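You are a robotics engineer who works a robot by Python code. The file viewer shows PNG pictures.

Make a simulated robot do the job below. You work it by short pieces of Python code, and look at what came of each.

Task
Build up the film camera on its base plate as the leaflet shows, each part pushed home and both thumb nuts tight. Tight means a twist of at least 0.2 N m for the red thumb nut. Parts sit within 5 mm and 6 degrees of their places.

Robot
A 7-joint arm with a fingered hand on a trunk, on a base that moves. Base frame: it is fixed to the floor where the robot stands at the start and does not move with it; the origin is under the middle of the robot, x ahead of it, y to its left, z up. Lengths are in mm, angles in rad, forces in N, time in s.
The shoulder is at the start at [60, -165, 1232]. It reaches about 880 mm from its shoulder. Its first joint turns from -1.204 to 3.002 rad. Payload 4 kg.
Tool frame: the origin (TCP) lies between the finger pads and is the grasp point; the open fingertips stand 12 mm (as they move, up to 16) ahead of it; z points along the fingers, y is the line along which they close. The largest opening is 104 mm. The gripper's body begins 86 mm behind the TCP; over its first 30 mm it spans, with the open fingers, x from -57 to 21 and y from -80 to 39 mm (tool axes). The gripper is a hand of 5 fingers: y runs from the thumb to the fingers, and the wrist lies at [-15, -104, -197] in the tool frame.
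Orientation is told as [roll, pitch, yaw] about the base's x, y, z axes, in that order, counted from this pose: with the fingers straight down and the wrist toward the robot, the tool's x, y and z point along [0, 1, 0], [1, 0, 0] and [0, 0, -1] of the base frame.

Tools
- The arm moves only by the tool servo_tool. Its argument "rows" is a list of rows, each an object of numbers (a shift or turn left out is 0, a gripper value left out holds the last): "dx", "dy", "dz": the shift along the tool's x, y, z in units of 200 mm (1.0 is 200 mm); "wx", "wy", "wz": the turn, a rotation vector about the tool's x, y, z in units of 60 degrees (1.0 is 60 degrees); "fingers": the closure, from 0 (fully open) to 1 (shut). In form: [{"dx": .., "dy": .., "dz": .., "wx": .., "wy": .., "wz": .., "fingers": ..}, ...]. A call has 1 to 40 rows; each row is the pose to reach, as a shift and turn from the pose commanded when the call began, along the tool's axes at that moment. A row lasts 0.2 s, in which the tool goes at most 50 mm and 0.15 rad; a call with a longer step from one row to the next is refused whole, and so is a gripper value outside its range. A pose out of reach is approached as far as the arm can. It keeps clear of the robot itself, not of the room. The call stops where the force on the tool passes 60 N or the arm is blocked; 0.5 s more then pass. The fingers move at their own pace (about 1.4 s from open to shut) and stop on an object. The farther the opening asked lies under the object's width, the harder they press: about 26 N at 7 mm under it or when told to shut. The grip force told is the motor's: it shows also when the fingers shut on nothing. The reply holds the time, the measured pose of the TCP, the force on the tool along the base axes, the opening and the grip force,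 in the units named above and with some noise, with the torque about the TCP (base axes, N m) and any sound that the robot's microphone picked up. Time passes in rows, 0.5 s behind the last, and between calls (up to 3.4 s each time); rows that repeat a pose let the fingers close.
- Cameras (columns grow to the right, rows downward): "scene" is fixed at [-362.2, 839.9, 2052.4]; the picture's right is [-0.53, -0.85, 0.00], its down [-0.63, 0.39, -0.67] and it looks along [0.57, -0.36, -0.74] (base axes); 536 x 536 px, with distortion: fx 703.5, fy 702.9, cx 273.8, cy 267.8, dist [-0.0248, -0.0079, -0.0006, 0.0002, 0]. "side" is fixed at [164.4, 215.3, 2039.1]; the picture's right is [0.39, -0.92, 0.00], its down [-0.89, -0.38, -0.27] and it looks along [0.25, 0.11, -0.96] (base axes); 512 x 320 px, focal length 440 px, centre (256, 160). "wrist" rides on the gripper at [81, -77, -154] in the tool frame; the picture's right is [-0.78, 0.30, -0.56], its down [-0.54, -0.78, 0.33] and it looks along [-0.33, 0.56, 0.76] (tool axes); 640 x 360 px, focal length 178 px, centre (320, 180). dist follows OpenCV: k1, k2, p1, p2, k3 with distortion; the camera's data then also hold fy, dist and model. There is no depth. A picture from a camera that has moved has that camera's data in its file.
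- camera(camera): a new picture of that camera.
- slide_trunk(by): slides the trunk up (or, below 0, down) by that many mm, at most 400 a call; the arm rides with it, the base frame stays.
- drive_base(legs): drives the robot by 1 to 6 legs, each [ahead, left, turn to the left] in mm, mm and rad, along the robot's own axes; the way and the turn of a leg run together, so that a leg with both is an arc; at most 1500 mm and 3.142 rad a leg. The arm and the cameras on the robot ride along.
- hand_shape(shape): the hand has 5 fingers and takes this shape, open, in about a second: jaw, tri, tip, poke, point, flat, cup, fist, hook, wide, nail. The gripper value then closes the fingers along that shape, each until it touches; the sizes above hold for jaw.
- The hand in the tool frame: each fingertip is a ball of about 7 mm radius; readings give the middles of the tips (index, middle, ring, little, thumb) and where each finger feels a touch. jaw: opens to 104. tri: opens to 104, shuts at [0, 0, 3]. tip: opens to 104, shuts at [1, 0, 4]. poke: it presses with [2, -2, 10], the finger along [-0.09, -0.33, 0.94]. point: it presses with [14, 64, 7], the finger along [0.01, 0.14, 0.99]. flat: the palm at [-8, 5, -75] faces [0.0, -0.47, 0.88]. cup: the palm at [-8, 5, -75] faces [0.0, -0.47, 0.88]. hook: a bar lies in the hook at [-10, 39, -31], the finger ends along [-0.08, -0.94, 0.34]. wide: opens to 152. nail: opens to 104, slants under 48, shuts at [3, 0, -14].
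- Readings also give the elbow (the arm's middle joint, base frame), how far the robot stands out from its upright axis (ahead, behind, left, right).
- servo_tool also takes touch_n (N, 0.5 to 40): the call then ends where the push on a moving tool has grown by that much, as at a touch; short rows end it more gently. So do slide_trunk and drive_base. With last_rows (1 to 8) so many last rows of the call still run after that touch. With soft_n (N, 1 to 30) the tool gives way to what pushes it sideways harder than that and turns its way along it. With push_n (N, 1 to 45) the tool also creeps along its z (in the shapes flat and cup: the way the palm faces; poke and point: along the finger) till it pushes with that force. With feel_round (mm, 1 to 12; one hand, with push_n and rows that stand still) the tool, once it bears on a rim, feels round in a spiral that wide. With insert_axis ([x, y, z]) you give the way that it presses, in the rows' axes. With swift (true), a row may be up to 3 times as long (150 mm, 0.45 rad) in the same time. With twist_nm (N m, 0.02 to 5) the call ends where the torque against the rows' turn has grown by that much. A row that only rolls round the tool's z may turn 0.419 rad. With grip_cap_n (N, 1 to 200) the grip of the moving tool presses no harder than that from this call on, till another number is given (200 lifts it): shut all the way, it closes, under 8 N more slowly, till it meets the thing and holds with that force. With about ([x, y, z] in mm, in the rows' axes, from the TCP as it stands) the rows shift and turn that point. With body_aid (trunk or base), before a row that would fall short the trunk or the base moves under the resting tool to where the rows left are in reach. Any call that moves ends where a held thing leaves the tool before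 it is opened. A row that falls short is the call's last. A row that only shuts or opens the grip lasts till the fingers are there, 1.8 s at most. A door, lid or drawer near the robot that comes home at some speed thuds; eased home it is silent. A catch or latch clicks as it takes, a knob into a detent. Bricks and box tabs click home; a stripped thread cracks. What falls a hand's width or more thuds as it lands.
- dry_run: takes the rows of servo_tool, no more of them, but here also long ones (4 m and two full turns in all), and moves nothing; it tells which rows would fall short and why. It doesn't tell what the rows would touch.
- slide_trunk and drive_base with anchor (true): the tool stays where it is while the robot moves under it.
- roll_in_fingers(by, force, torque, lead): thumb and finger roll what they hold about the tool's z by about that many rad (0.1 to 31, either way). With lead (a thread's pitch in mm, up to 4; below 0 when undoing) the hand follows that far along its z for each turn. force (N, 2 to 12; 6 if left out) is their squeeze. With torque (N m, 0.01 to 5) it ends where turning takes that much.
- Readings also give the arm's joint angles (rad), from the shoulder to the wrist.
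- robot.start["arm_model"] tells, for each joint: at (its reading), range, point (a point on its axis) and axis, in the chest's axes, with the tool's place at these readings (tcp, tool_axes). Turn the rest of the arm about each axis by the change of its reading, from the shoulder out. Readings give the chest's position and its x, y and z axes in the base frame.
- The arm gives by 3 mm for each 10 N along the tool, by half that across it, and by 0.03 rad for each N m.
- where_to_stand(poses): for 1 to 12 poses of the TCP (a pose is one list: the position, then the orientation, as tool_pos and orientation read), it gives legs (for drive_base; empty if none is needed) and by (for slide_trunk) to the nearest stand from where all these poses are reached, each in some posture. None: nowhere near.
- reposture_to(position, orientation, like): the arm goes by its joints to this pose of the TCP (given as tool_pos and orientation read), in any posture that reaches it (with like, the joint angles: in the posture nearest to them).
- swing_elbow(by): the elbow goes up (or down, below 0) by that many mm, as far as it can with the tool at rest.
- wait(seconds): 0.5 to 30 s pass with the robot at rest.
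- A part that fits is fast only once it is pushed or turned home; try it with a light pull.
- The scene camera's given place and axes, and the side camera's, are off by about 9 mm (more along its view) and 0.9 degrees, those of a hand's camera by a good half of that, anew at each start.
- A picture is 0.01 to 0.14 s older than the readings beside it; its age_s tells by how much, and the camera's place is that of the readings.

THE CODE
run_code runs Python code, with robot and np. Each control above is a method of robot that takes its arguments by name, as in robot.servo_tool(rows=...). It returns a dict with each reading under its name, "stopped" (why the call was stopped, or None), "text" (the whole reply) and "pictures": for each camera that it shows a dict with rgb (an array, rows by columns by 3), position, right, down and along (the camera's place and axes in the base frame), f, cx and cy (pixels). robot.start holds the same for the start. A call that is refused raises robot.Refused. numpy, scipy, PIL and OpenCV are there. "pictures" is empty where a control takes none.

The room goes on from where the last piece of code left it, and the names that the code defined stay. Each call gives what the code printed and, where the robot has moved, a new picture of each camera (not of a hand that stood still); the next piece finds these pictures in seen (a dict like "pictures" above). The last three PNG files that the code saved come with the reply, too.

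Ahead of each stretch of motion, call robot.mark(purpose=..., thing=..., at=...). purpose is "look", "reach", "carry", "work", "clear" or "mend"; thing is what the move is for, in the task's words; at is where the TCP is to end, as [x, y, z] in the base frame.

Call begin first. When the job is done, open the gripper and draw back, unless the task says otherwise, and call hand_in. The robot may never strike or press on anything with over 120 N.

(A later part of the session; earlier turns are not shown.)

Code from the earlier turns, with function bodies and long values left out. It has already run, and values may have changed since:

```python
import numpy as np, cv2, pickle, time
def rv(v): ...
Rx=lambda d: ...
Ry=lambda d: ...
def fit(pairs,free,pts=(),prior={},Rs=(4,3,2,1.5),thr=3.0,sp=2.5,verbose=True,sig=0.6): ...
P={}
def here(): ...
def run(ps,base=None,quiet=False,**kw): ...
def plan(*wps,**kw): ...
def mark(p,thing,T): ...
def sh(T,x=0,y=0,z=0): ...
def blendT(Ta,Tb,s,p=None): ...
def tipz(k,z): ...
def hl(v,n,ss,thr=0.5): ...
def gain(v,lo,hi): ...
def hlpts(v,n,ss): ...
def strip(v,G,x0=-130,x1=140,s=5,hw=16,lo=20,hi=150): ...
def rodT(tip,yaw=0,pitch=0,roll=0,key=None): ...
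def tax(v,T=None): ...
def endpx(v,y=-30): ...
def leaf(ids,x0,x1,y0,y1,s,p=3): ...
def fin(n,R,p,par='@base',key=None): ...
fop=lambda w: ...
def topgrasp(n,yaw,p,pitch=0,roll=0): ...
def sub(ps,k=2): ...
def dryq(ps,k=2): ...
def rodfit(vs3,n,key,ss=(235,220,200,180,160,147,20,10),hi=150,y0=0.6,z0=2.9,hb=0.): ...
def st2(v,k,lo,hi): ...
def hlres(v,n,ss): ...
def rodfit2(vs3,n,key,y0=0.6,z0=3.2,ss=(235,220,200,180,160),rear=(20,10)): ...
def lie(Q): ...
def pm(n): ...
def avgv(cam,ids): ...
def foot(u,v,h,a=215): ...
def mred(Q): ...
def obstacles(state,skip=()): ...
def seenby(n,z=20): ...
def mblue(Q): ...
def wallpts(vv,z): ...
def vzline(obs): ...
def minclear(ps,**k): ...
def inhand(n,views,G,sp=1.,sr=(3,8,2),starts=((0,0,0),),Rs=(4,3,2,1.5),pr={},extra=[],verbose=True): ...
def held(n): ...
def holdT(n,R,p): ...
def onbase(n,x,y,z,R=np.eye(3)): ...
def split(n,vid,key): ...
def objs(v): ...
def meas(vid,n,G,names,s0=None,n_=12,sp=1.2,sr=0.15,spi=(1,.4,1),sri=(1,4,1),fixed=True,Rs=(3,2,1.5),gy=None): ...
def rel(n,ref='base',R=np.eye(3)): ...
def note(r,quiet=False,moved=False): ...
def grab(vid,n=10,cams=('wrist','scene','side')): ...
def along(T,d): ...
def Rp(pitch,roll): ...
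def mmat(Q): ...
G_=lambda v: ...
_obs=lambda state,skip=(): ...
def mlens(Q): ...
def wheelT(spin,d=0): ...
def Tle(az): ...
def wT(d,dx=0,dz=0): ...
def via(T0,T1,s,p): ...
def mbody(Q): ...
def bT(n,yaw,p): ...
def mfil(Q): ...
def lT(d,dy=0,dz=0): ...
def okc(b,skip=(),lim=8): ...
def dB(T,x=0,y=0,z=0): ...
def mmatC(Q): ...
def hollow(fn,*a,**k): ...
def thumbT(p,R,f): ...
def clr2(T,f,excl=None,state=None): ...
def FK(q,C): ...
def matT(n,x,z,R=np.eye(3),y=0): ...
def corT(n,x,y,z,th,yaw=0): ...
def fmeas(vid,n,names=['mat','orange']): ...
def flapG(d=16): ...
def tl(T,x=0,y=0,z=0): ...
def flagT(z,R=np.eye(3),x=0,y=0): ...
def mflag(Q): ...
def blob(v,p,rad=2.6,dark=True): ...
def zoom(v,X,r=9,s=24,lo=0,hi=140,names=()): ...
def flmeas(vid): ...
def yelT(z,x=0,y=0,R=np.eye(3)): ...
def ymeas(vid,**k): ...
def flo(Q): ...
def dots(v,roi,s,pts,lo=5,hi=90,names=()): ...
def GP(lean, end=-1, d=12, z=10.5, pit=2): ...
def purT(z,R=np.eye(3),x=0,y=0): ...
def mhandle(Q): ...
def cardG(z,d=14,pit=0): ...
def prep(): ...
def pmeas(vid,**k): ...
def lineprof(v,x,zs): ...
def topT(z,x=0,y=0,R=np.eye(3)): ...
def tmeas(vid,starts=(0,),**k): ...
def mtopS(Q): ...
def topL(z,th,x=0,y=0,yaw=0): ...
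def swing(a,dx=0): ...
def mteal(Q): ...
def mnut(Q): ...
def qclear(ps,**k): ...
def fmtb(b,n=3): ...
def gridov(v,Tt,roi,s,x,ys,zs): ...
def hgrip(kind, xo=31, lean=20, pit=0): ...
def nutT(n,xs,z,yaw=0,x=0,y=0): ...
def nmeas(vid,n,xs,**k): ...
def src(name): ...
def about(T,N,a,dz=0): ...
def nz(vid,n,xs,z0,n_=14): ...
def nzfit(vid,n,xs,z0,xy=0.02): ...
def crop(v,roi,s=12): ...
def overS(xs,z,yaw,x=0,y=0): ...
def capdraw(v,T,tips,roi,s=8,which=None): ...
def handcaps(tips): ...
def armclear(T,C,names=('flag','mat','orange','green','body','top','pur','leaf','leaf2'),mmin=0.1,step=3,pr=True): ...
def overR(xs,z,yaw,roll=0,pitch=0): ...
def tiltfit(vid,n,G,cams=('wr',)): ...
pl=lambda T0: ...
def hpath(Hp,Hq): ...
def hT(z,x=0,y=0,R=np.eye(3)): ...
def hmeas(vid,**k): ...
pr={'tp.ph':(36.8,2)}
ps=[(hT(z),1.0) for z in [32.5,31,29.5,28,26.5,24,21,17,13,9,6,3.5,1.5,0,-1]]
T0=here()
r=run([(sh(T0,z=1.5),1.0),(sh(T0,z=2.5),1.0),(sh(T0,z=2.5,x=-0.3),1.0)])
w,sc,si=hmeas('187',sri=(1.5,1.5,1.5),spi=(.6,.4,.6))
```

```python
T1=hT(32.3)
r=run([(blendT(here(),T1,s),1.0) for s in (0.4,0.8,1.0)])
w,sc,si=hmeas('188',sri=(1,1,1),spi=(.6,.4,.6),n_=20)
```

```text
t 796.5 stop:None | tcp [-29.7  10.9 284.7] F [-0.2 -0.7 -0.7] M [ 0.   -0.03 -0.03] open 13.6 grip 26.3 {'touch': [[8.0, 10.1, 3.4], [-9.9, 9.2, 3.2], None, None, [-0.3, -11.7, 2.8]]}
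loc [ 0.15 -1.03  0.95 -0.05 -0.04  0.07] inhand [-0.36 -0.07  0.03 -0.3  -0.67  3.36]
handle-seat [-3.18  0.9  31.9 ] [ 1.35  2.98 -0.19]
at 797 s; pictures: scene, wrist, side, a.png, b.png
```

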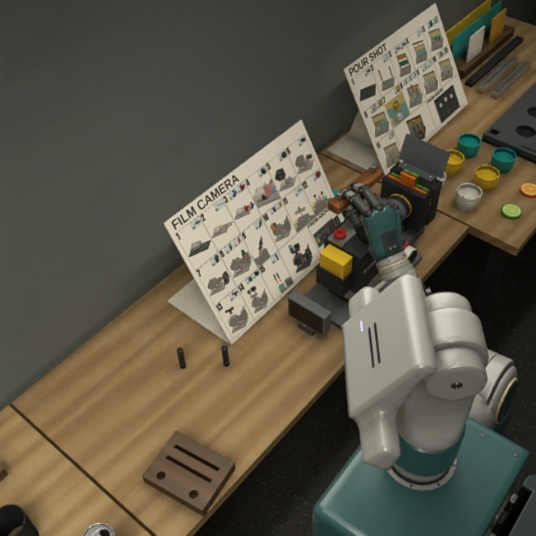

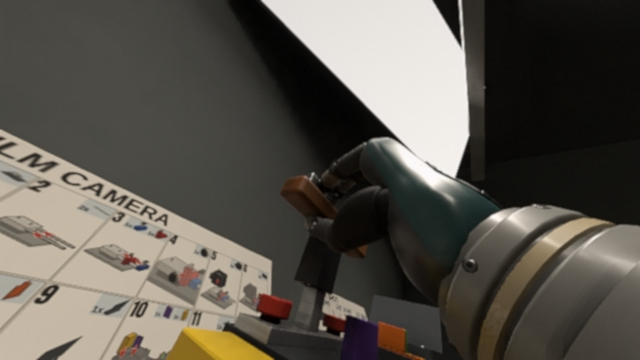

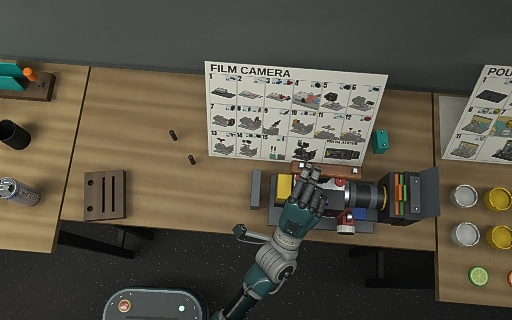

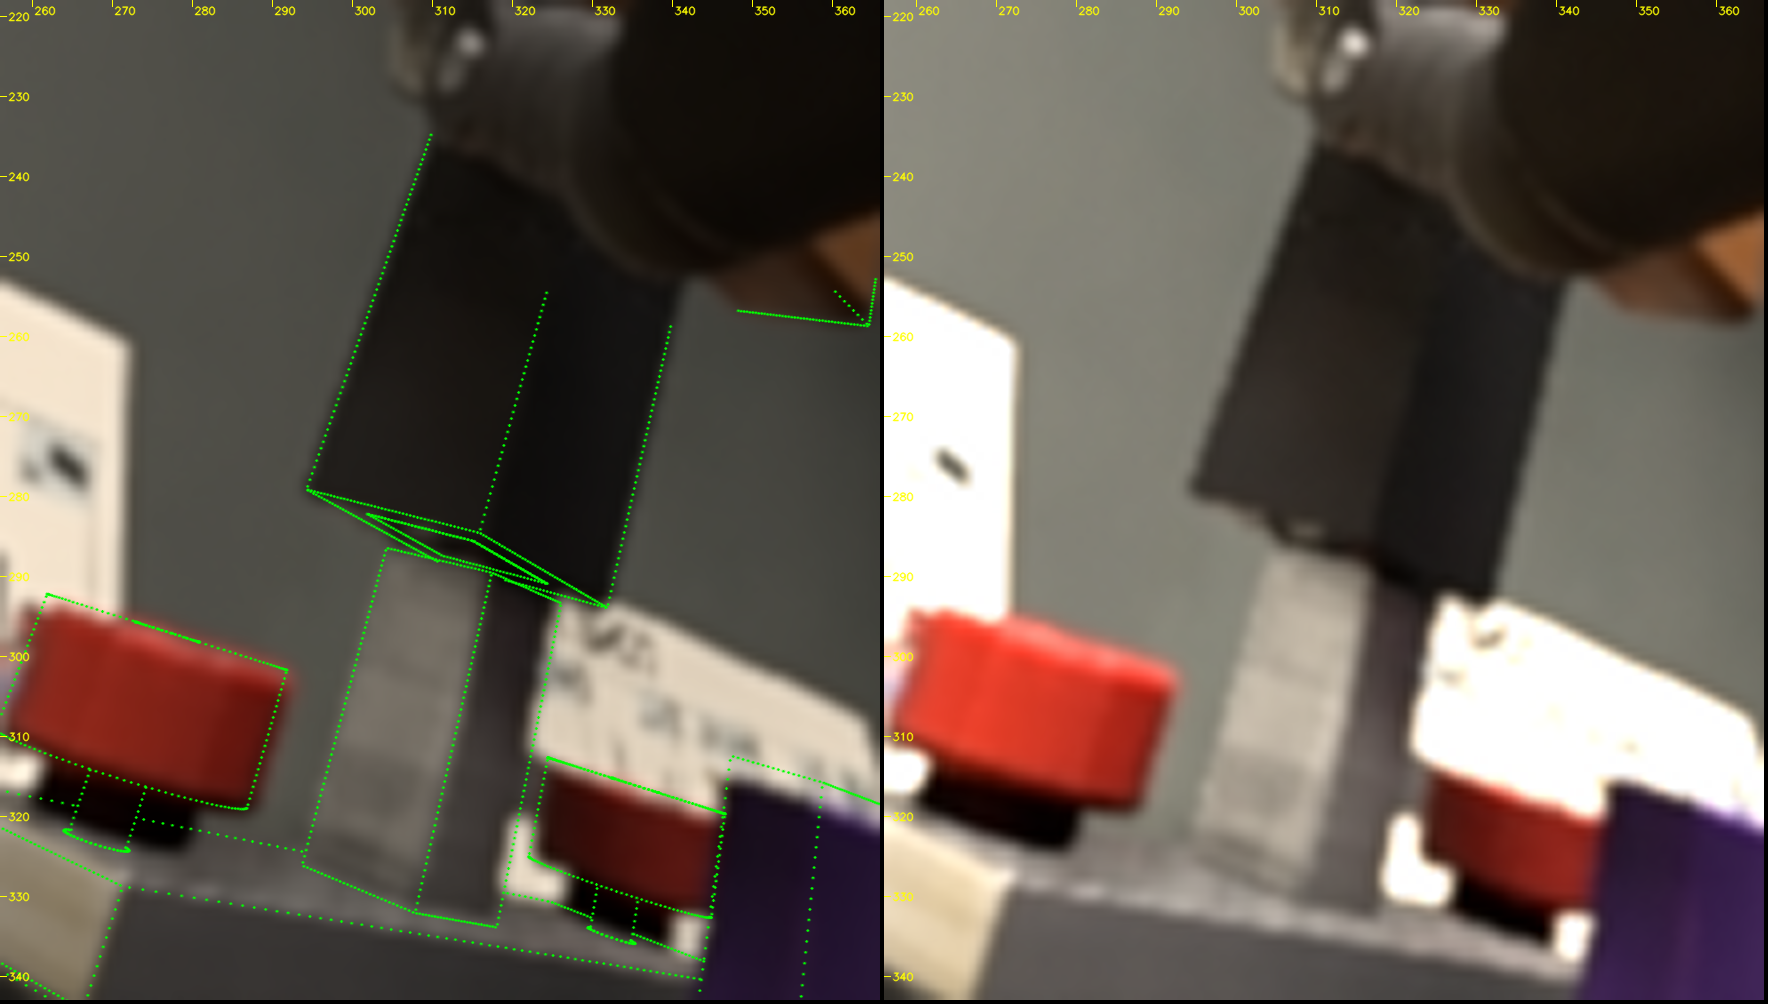

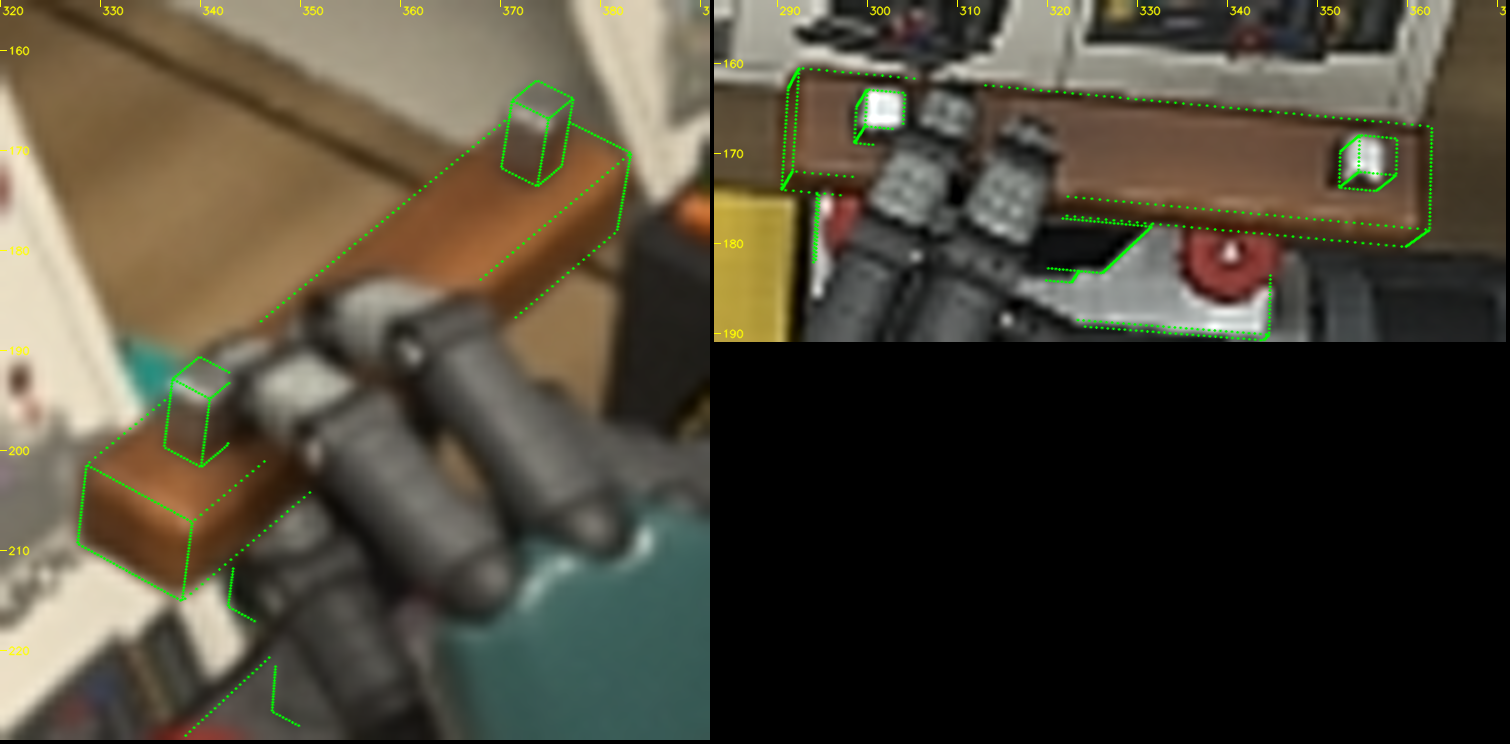

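```python
Rt=Rx(5)@Ry(-5)
T1=hT(33.2,-1.8,-1.5,Rt); T0=here()
ps=[(sh(blendT(T0,T1,s),z=1.5*np.sin(np.pi*s)),1.0) for s in (0.15,0.45,0.75,0.93,1.0)]
print(fmtb(qclear(ps,held='handle',skip=('handle',))))
r=run(ps)
w,sc,si=hmeas('189',sri=(1.5,1.5,1.5),spi=(.6,.4,.6),n_=20)
```

```text
top* 2(HELD), nut2* 24(HELD)
t 798.0 stop:None | tcp [-37.6   3.9 279.6] F [ 0.2  0.2 -2.8] M [0.01 0.03 0.02] open 13.2 grip 26.2 {'touch': [[8.6, 9.8, 4.3], [-8.3, 9.2, 2.9], None, None, [-0.5, -13.0, 3.9]]}
loc [ 1.5  -1.    0.16 -0.06  0.16  0.  ] inhand [ 0.54 -0.16 -0.   -0.61 -0.61  0.75]
handle-seat [-3.8  -1.5  31.52] [ 6.01 -4.47 -0.93]
at 798 s; pictures: scene, wrist, side, a.png, b.png
```

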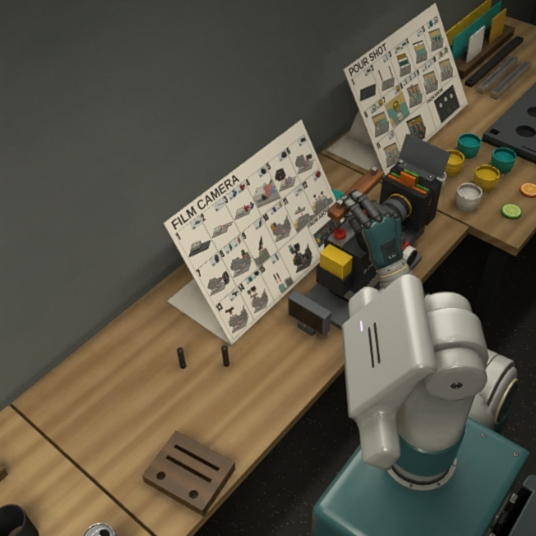

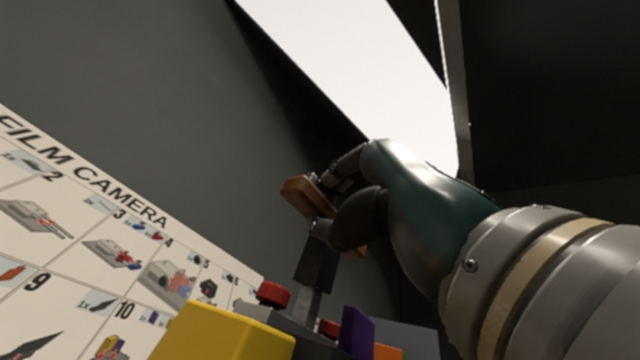

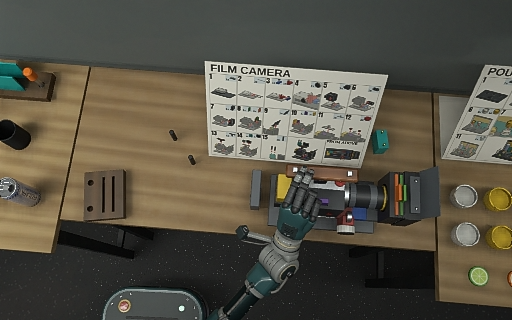

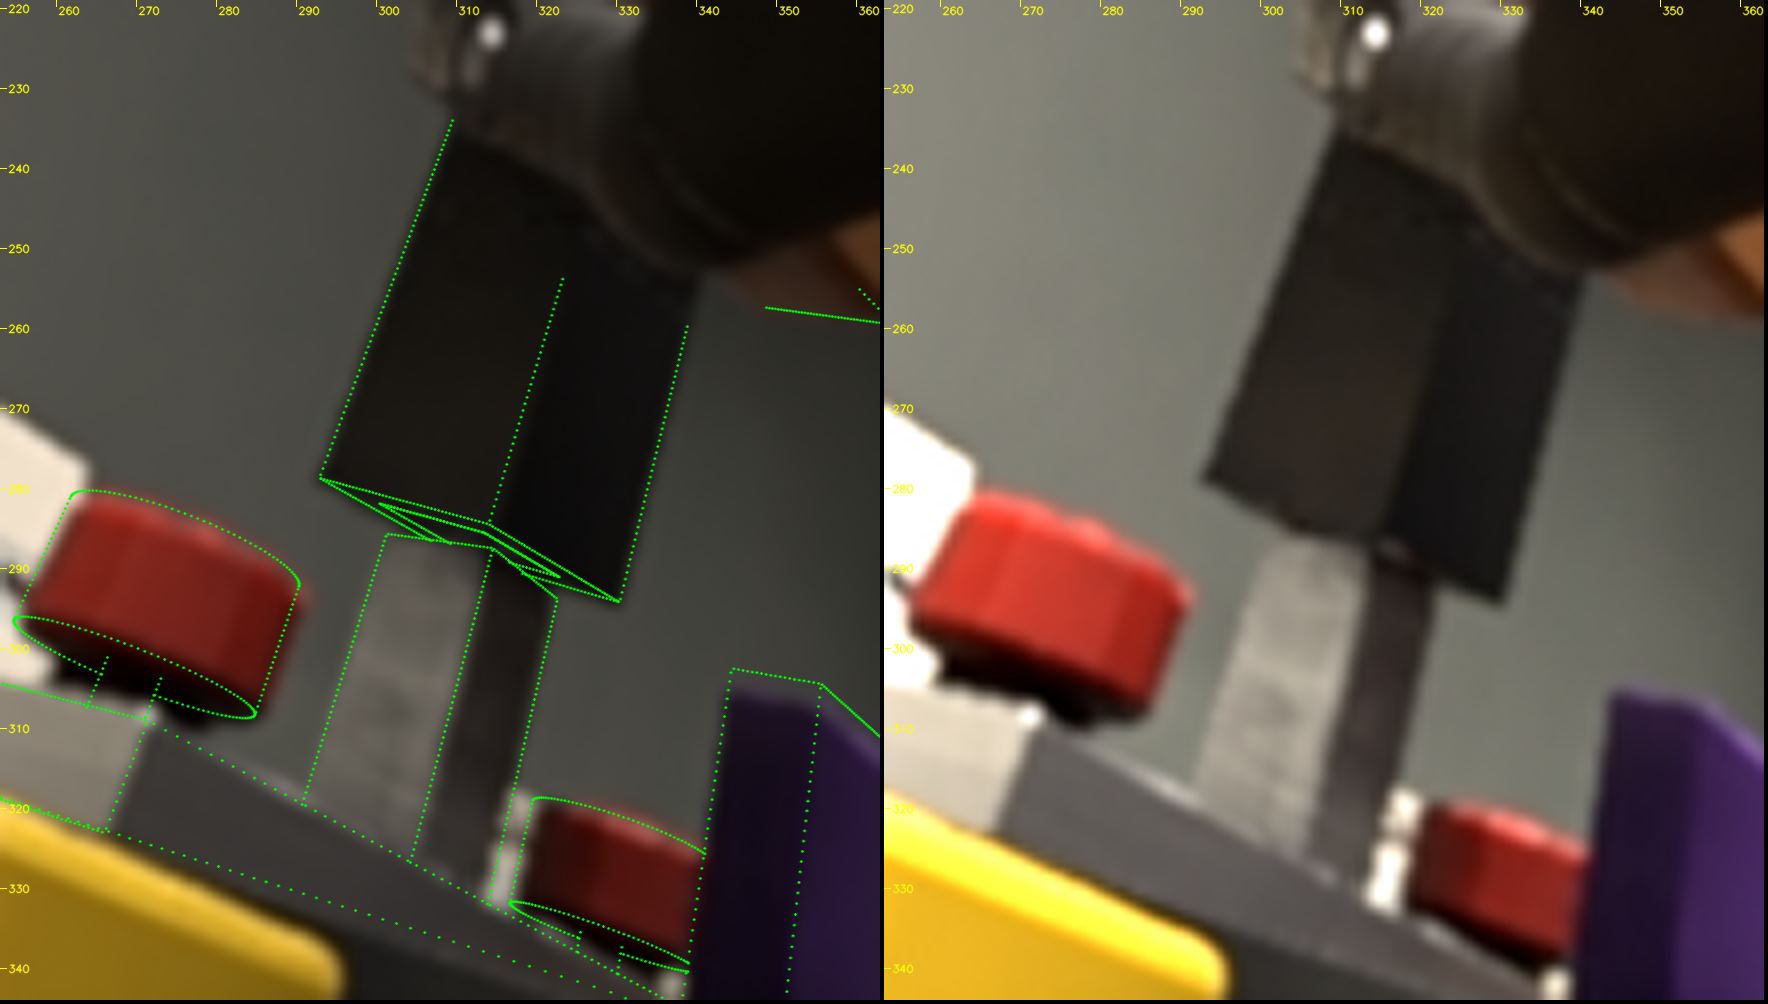

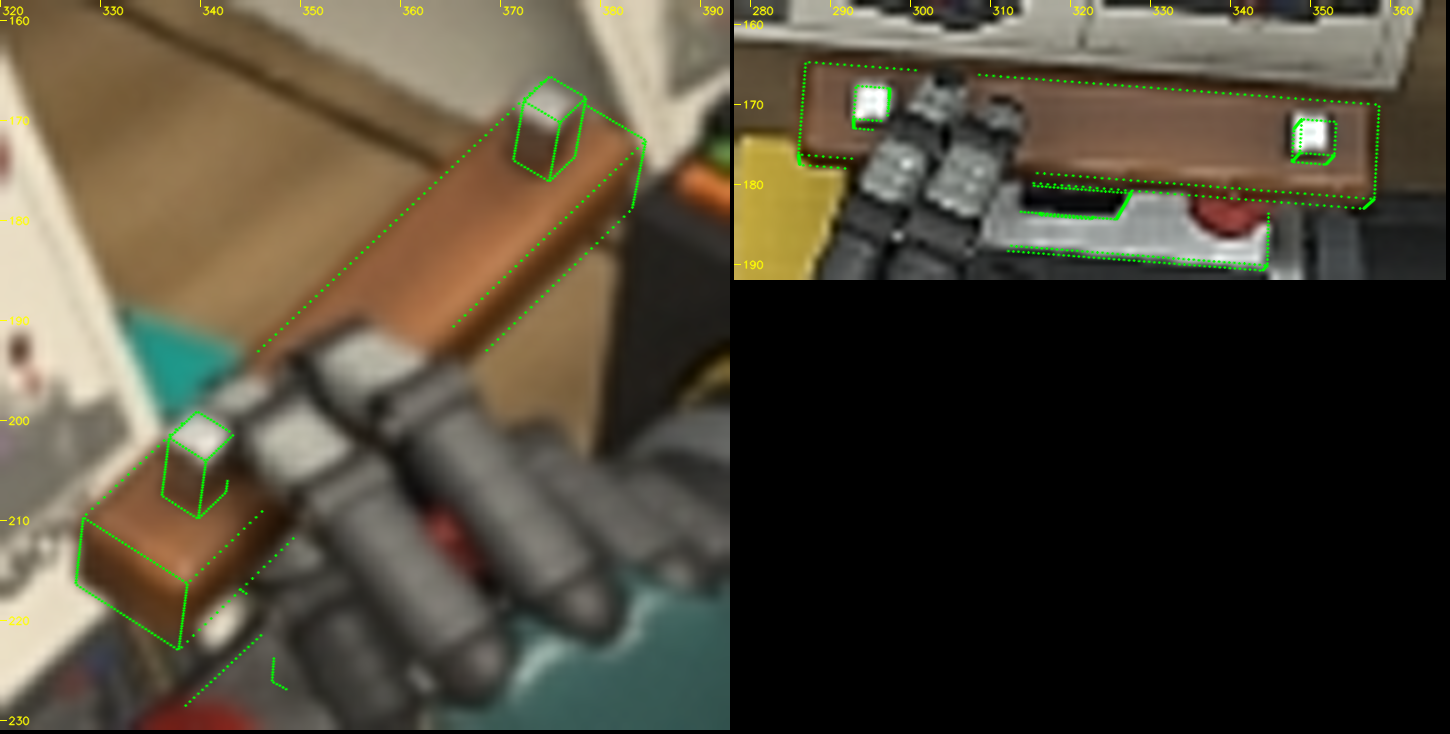

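```python
Rt=rv(np.radians([6,-4.5,-0.3]))
ps=[(hT(z,x,y,Rt),1.0) for x,y,z in [(-3.4,-1.6,31.0),(-3.0,-1.6,30.4),(-2.6,-1.5,29.9),(-1.9,-0.9,29.7),(-1.2,-0.2,29.5),(-0.5,0.5,29.3),(0,1.1,29.1)]]
mark('carry','top handle',hT(0))
r=run(ps)
w,sc,si=hmeas('190',sri=(2,2,2),spi=(.6,.4,.6),n_=20)
```

```text
t 799.7 stop:None | tcp [-36.2   6.2 277. ] F [ 0.   0.  -1.4] M [-0.03  0.12 -0.02] open 13.5 grip 25.5 {'touch': [[7.9, 9.9, 3.5], [-8.2, 9.1, 3.8], None, None, [-0.3, -11.9, 3.4]]}
loc [ 0.68 -0.88  0.13 -0.03  0.04  0.13] inhand [-0.01 -0.17 -0.41  0.61 -0.46 -0.15]
handle-seat [-0.4  -0.46 28.84] [ 5.32 -4.35 -0.93]
at 800 s; pictures: scene, wrist, side, a.png, b.png
```

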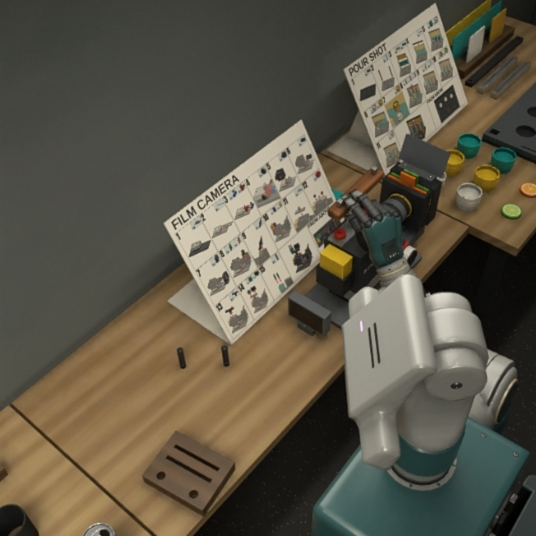

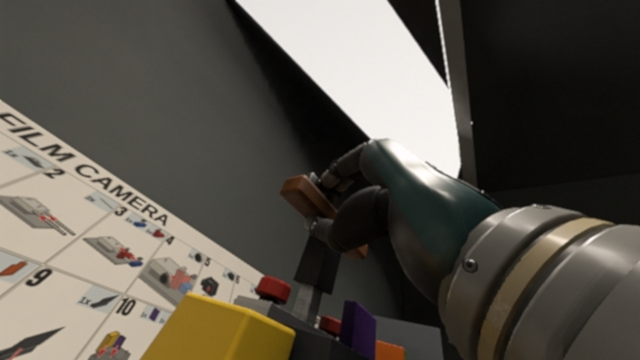

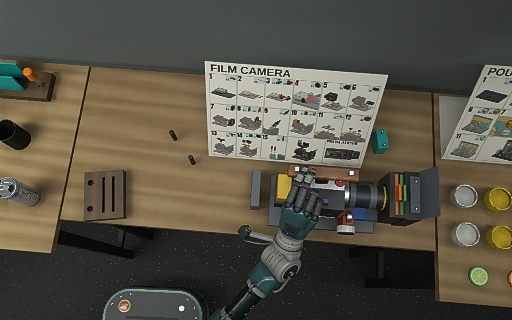

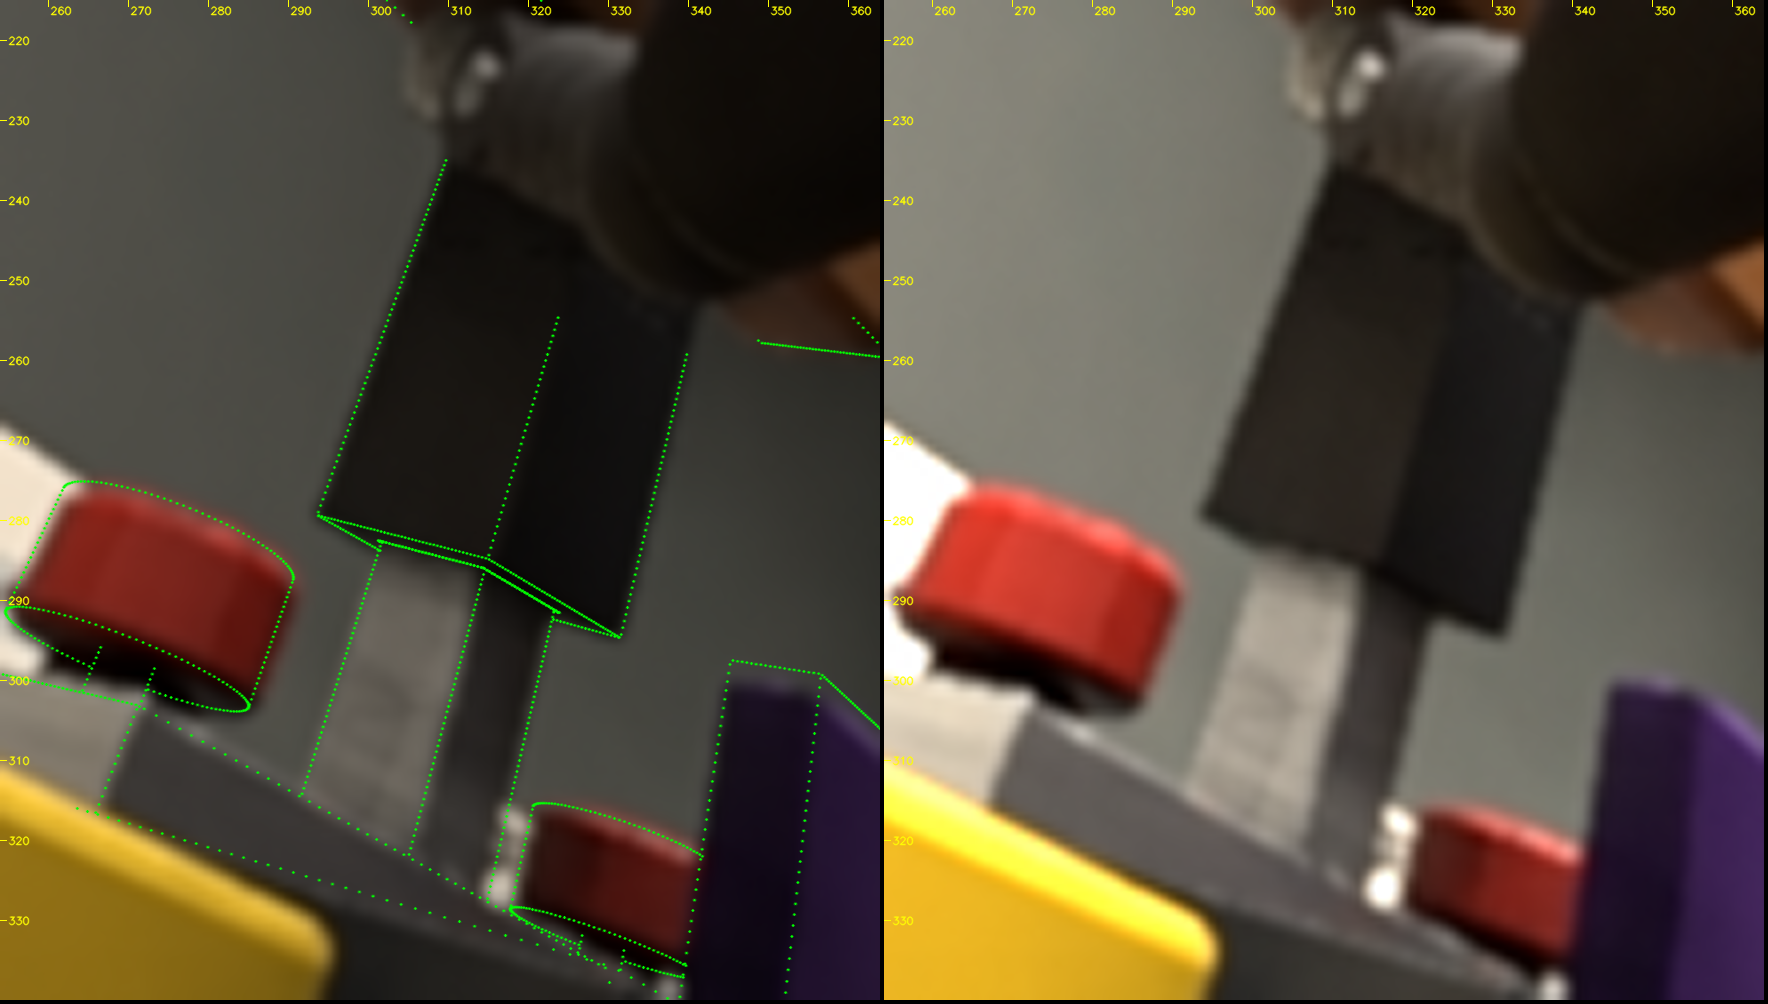

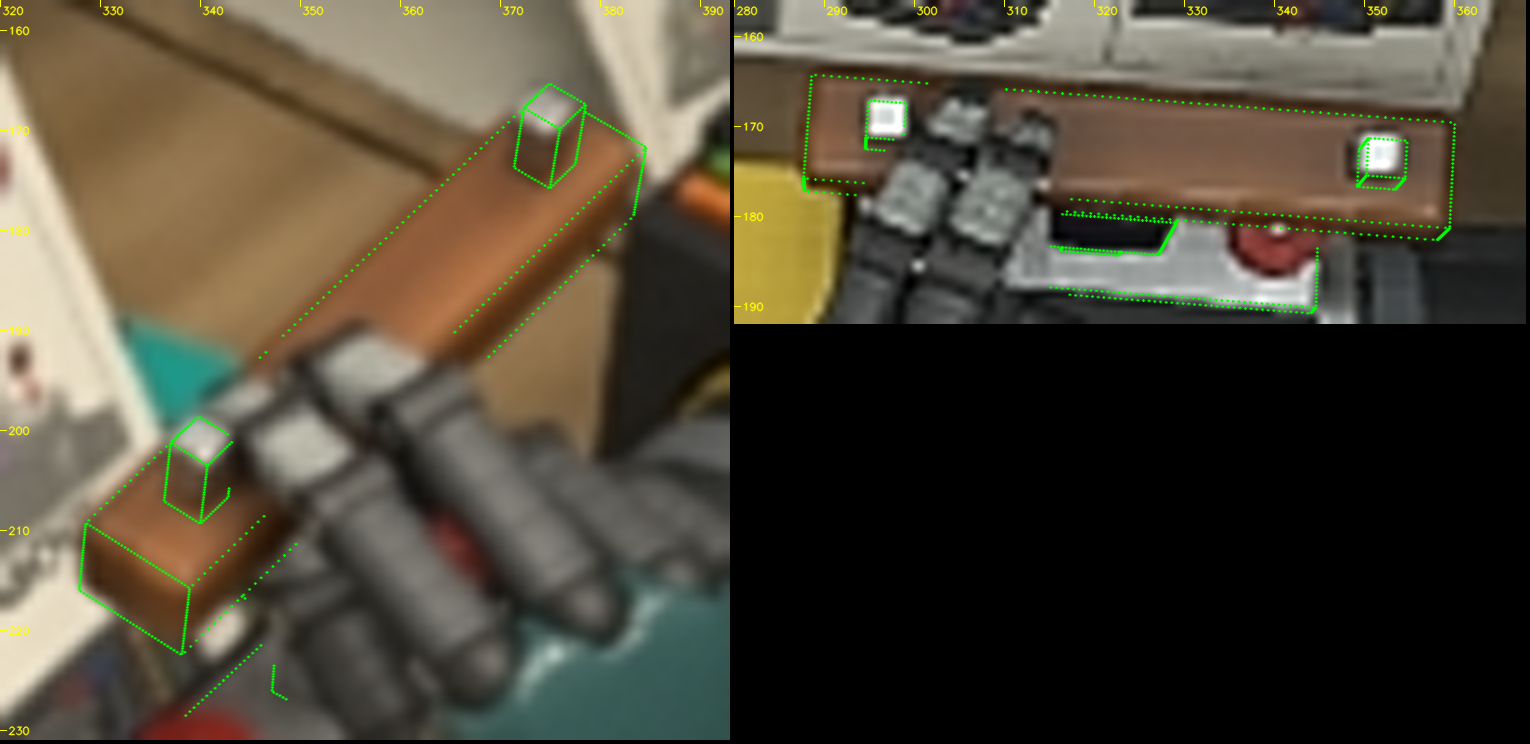

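```python
w0=np.radians([5.3,-4.35,-0.9])
ps=[(hT(z,0.1,0.2,rv(w0*k)),1.0) for z,k in [(28.5,0.75),(28.1,0.45),(27.5,0.18),(26.6,0.03),(25.5,0),(24,0),(22,0),(19.5,0),(16.5,0),(13.5,0),(10.5,0),(7.5,0),(5,0),(3,0),(1.5,0),(0.3,0),(-0.8,0)]]
r=run(ps,touch_n=3)
w,sc,si=hmeas('191',sri=(2,2,2),spi=(.6,.4,.6),n_=14)
```

```text
t 803.5 stop:None | tcp [-29.2  11.6 251.8] F [-1.8  0.2  1.7] M [-0.01  0.11  0.02] open 13.3 grip 26.3 {'touch': [[9.5, 9.9, 4.5], [-7.9, 9.9, 3.8], None, None, [0.2, -11.9, 2.8]]}
loc [ 0.56 -0.14  1.   -0.    0.1  -0.06] inhand [ 0.61  0.23 -0.41  0.11 -0.93  0.1 ]
handle-seat [0.32 0.01 1.29] [ 0.01  0.12 -0.62]
at 804 s; pictures: scene, wrist, side, a.png, b.png
```

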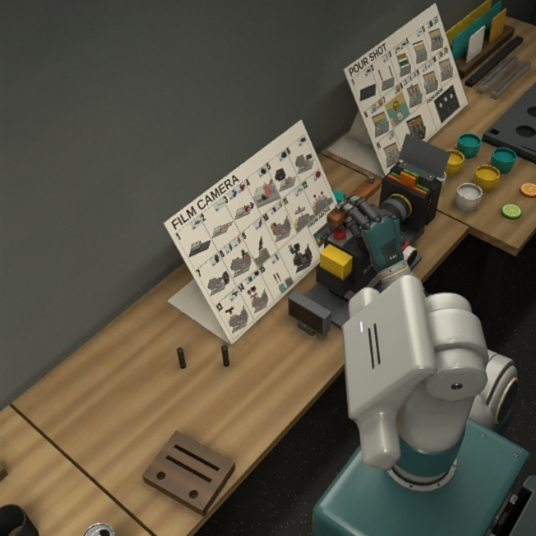

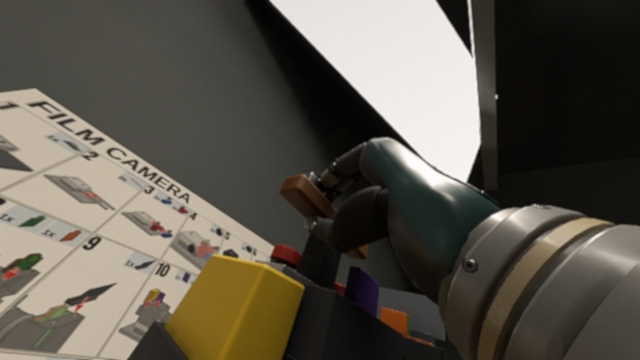

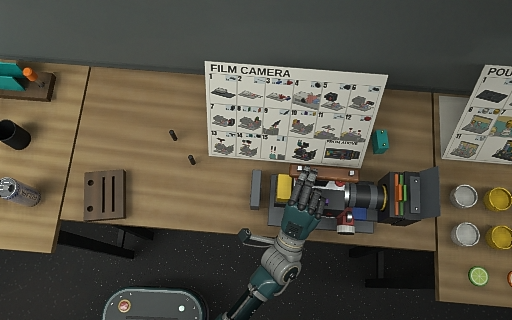

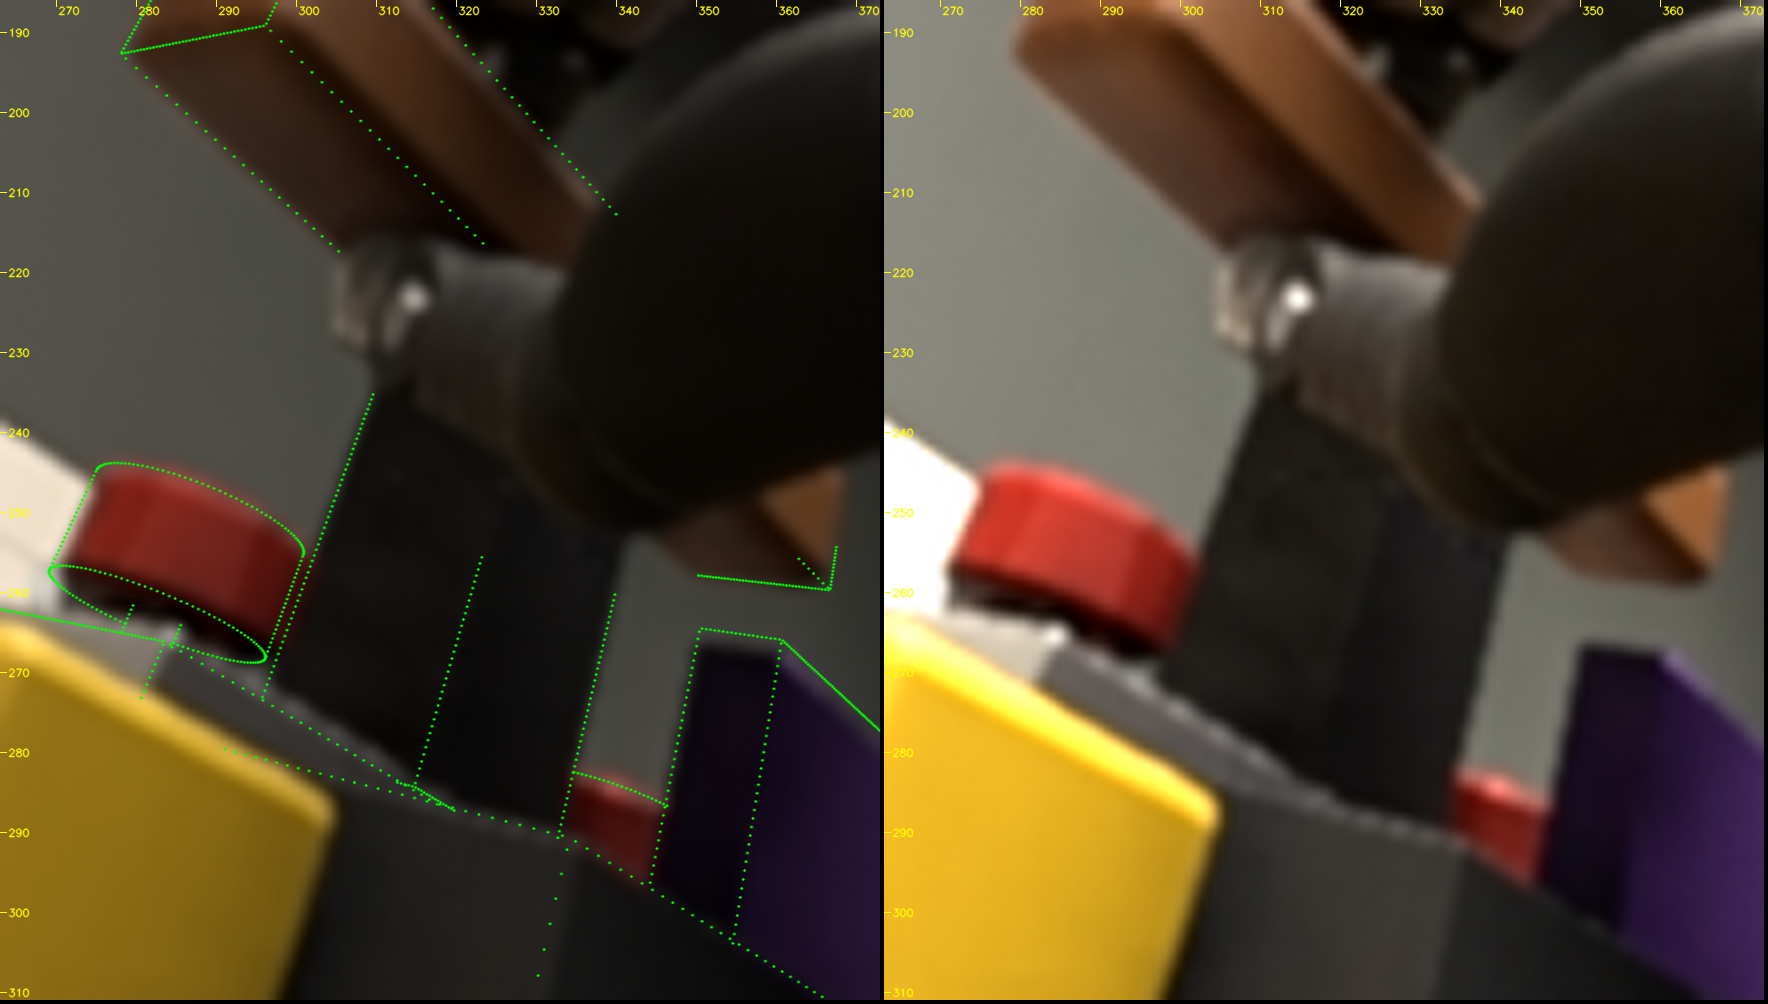

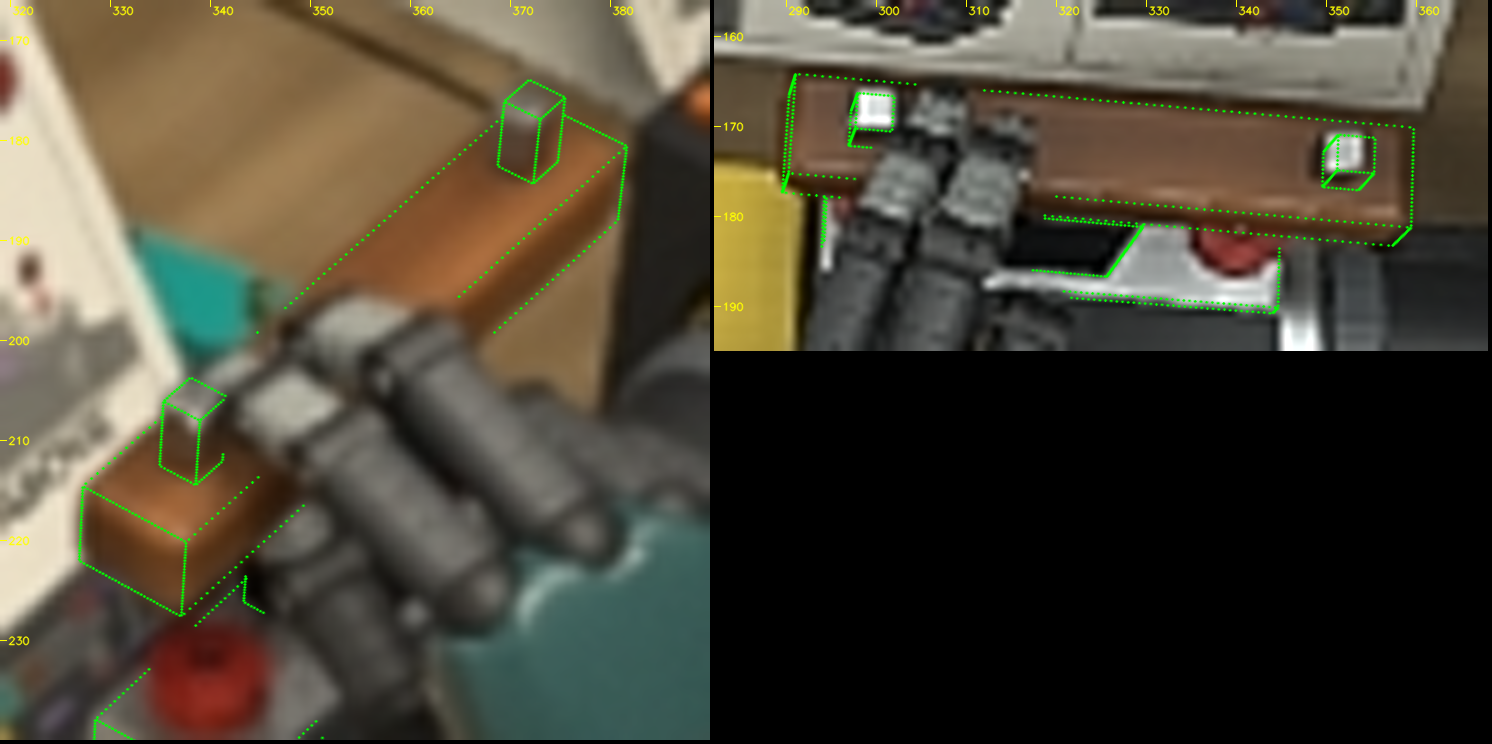

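```python
T0=here()
ps=[(sh(T0,z=-z,x=-0.4),1.0) for z in np.arange(1,9,1.0)]
mark('work','top handle',ps[3][0])
r=run(ps,touch_n=14)
print({k:v for k,v in r.items() if k in('sound','sounds','heard')})
w,sc,si=hmeas('192',sri=(2,2,2),spi=(1,1.5,1),n_=12)
```

```text
t 805.4 stop:None | tcp [-29.6  12.8 251. ] F [-2.1  0.6 10. ] M [ 0.14  0.16 -0.05] open 13.0 grip 25.6 {'touch': [[11.1, 12.3, 4.3], [-10.1, 10.7, 4.0], None, None, [0.0, -10.6, 2.1]]}
{}
loc [ 1.93 -0.61 -0.74  0.12  0.06  0.05] inhand [-0.09  1.78  0.34  0.29  0.32 -1.51]
handle-seat [-0.29 -0.59  1.88] [-0.15 -1.52 -0.35]
at 805 s; pictures: scene, wrist, side, a.png, b.png
```

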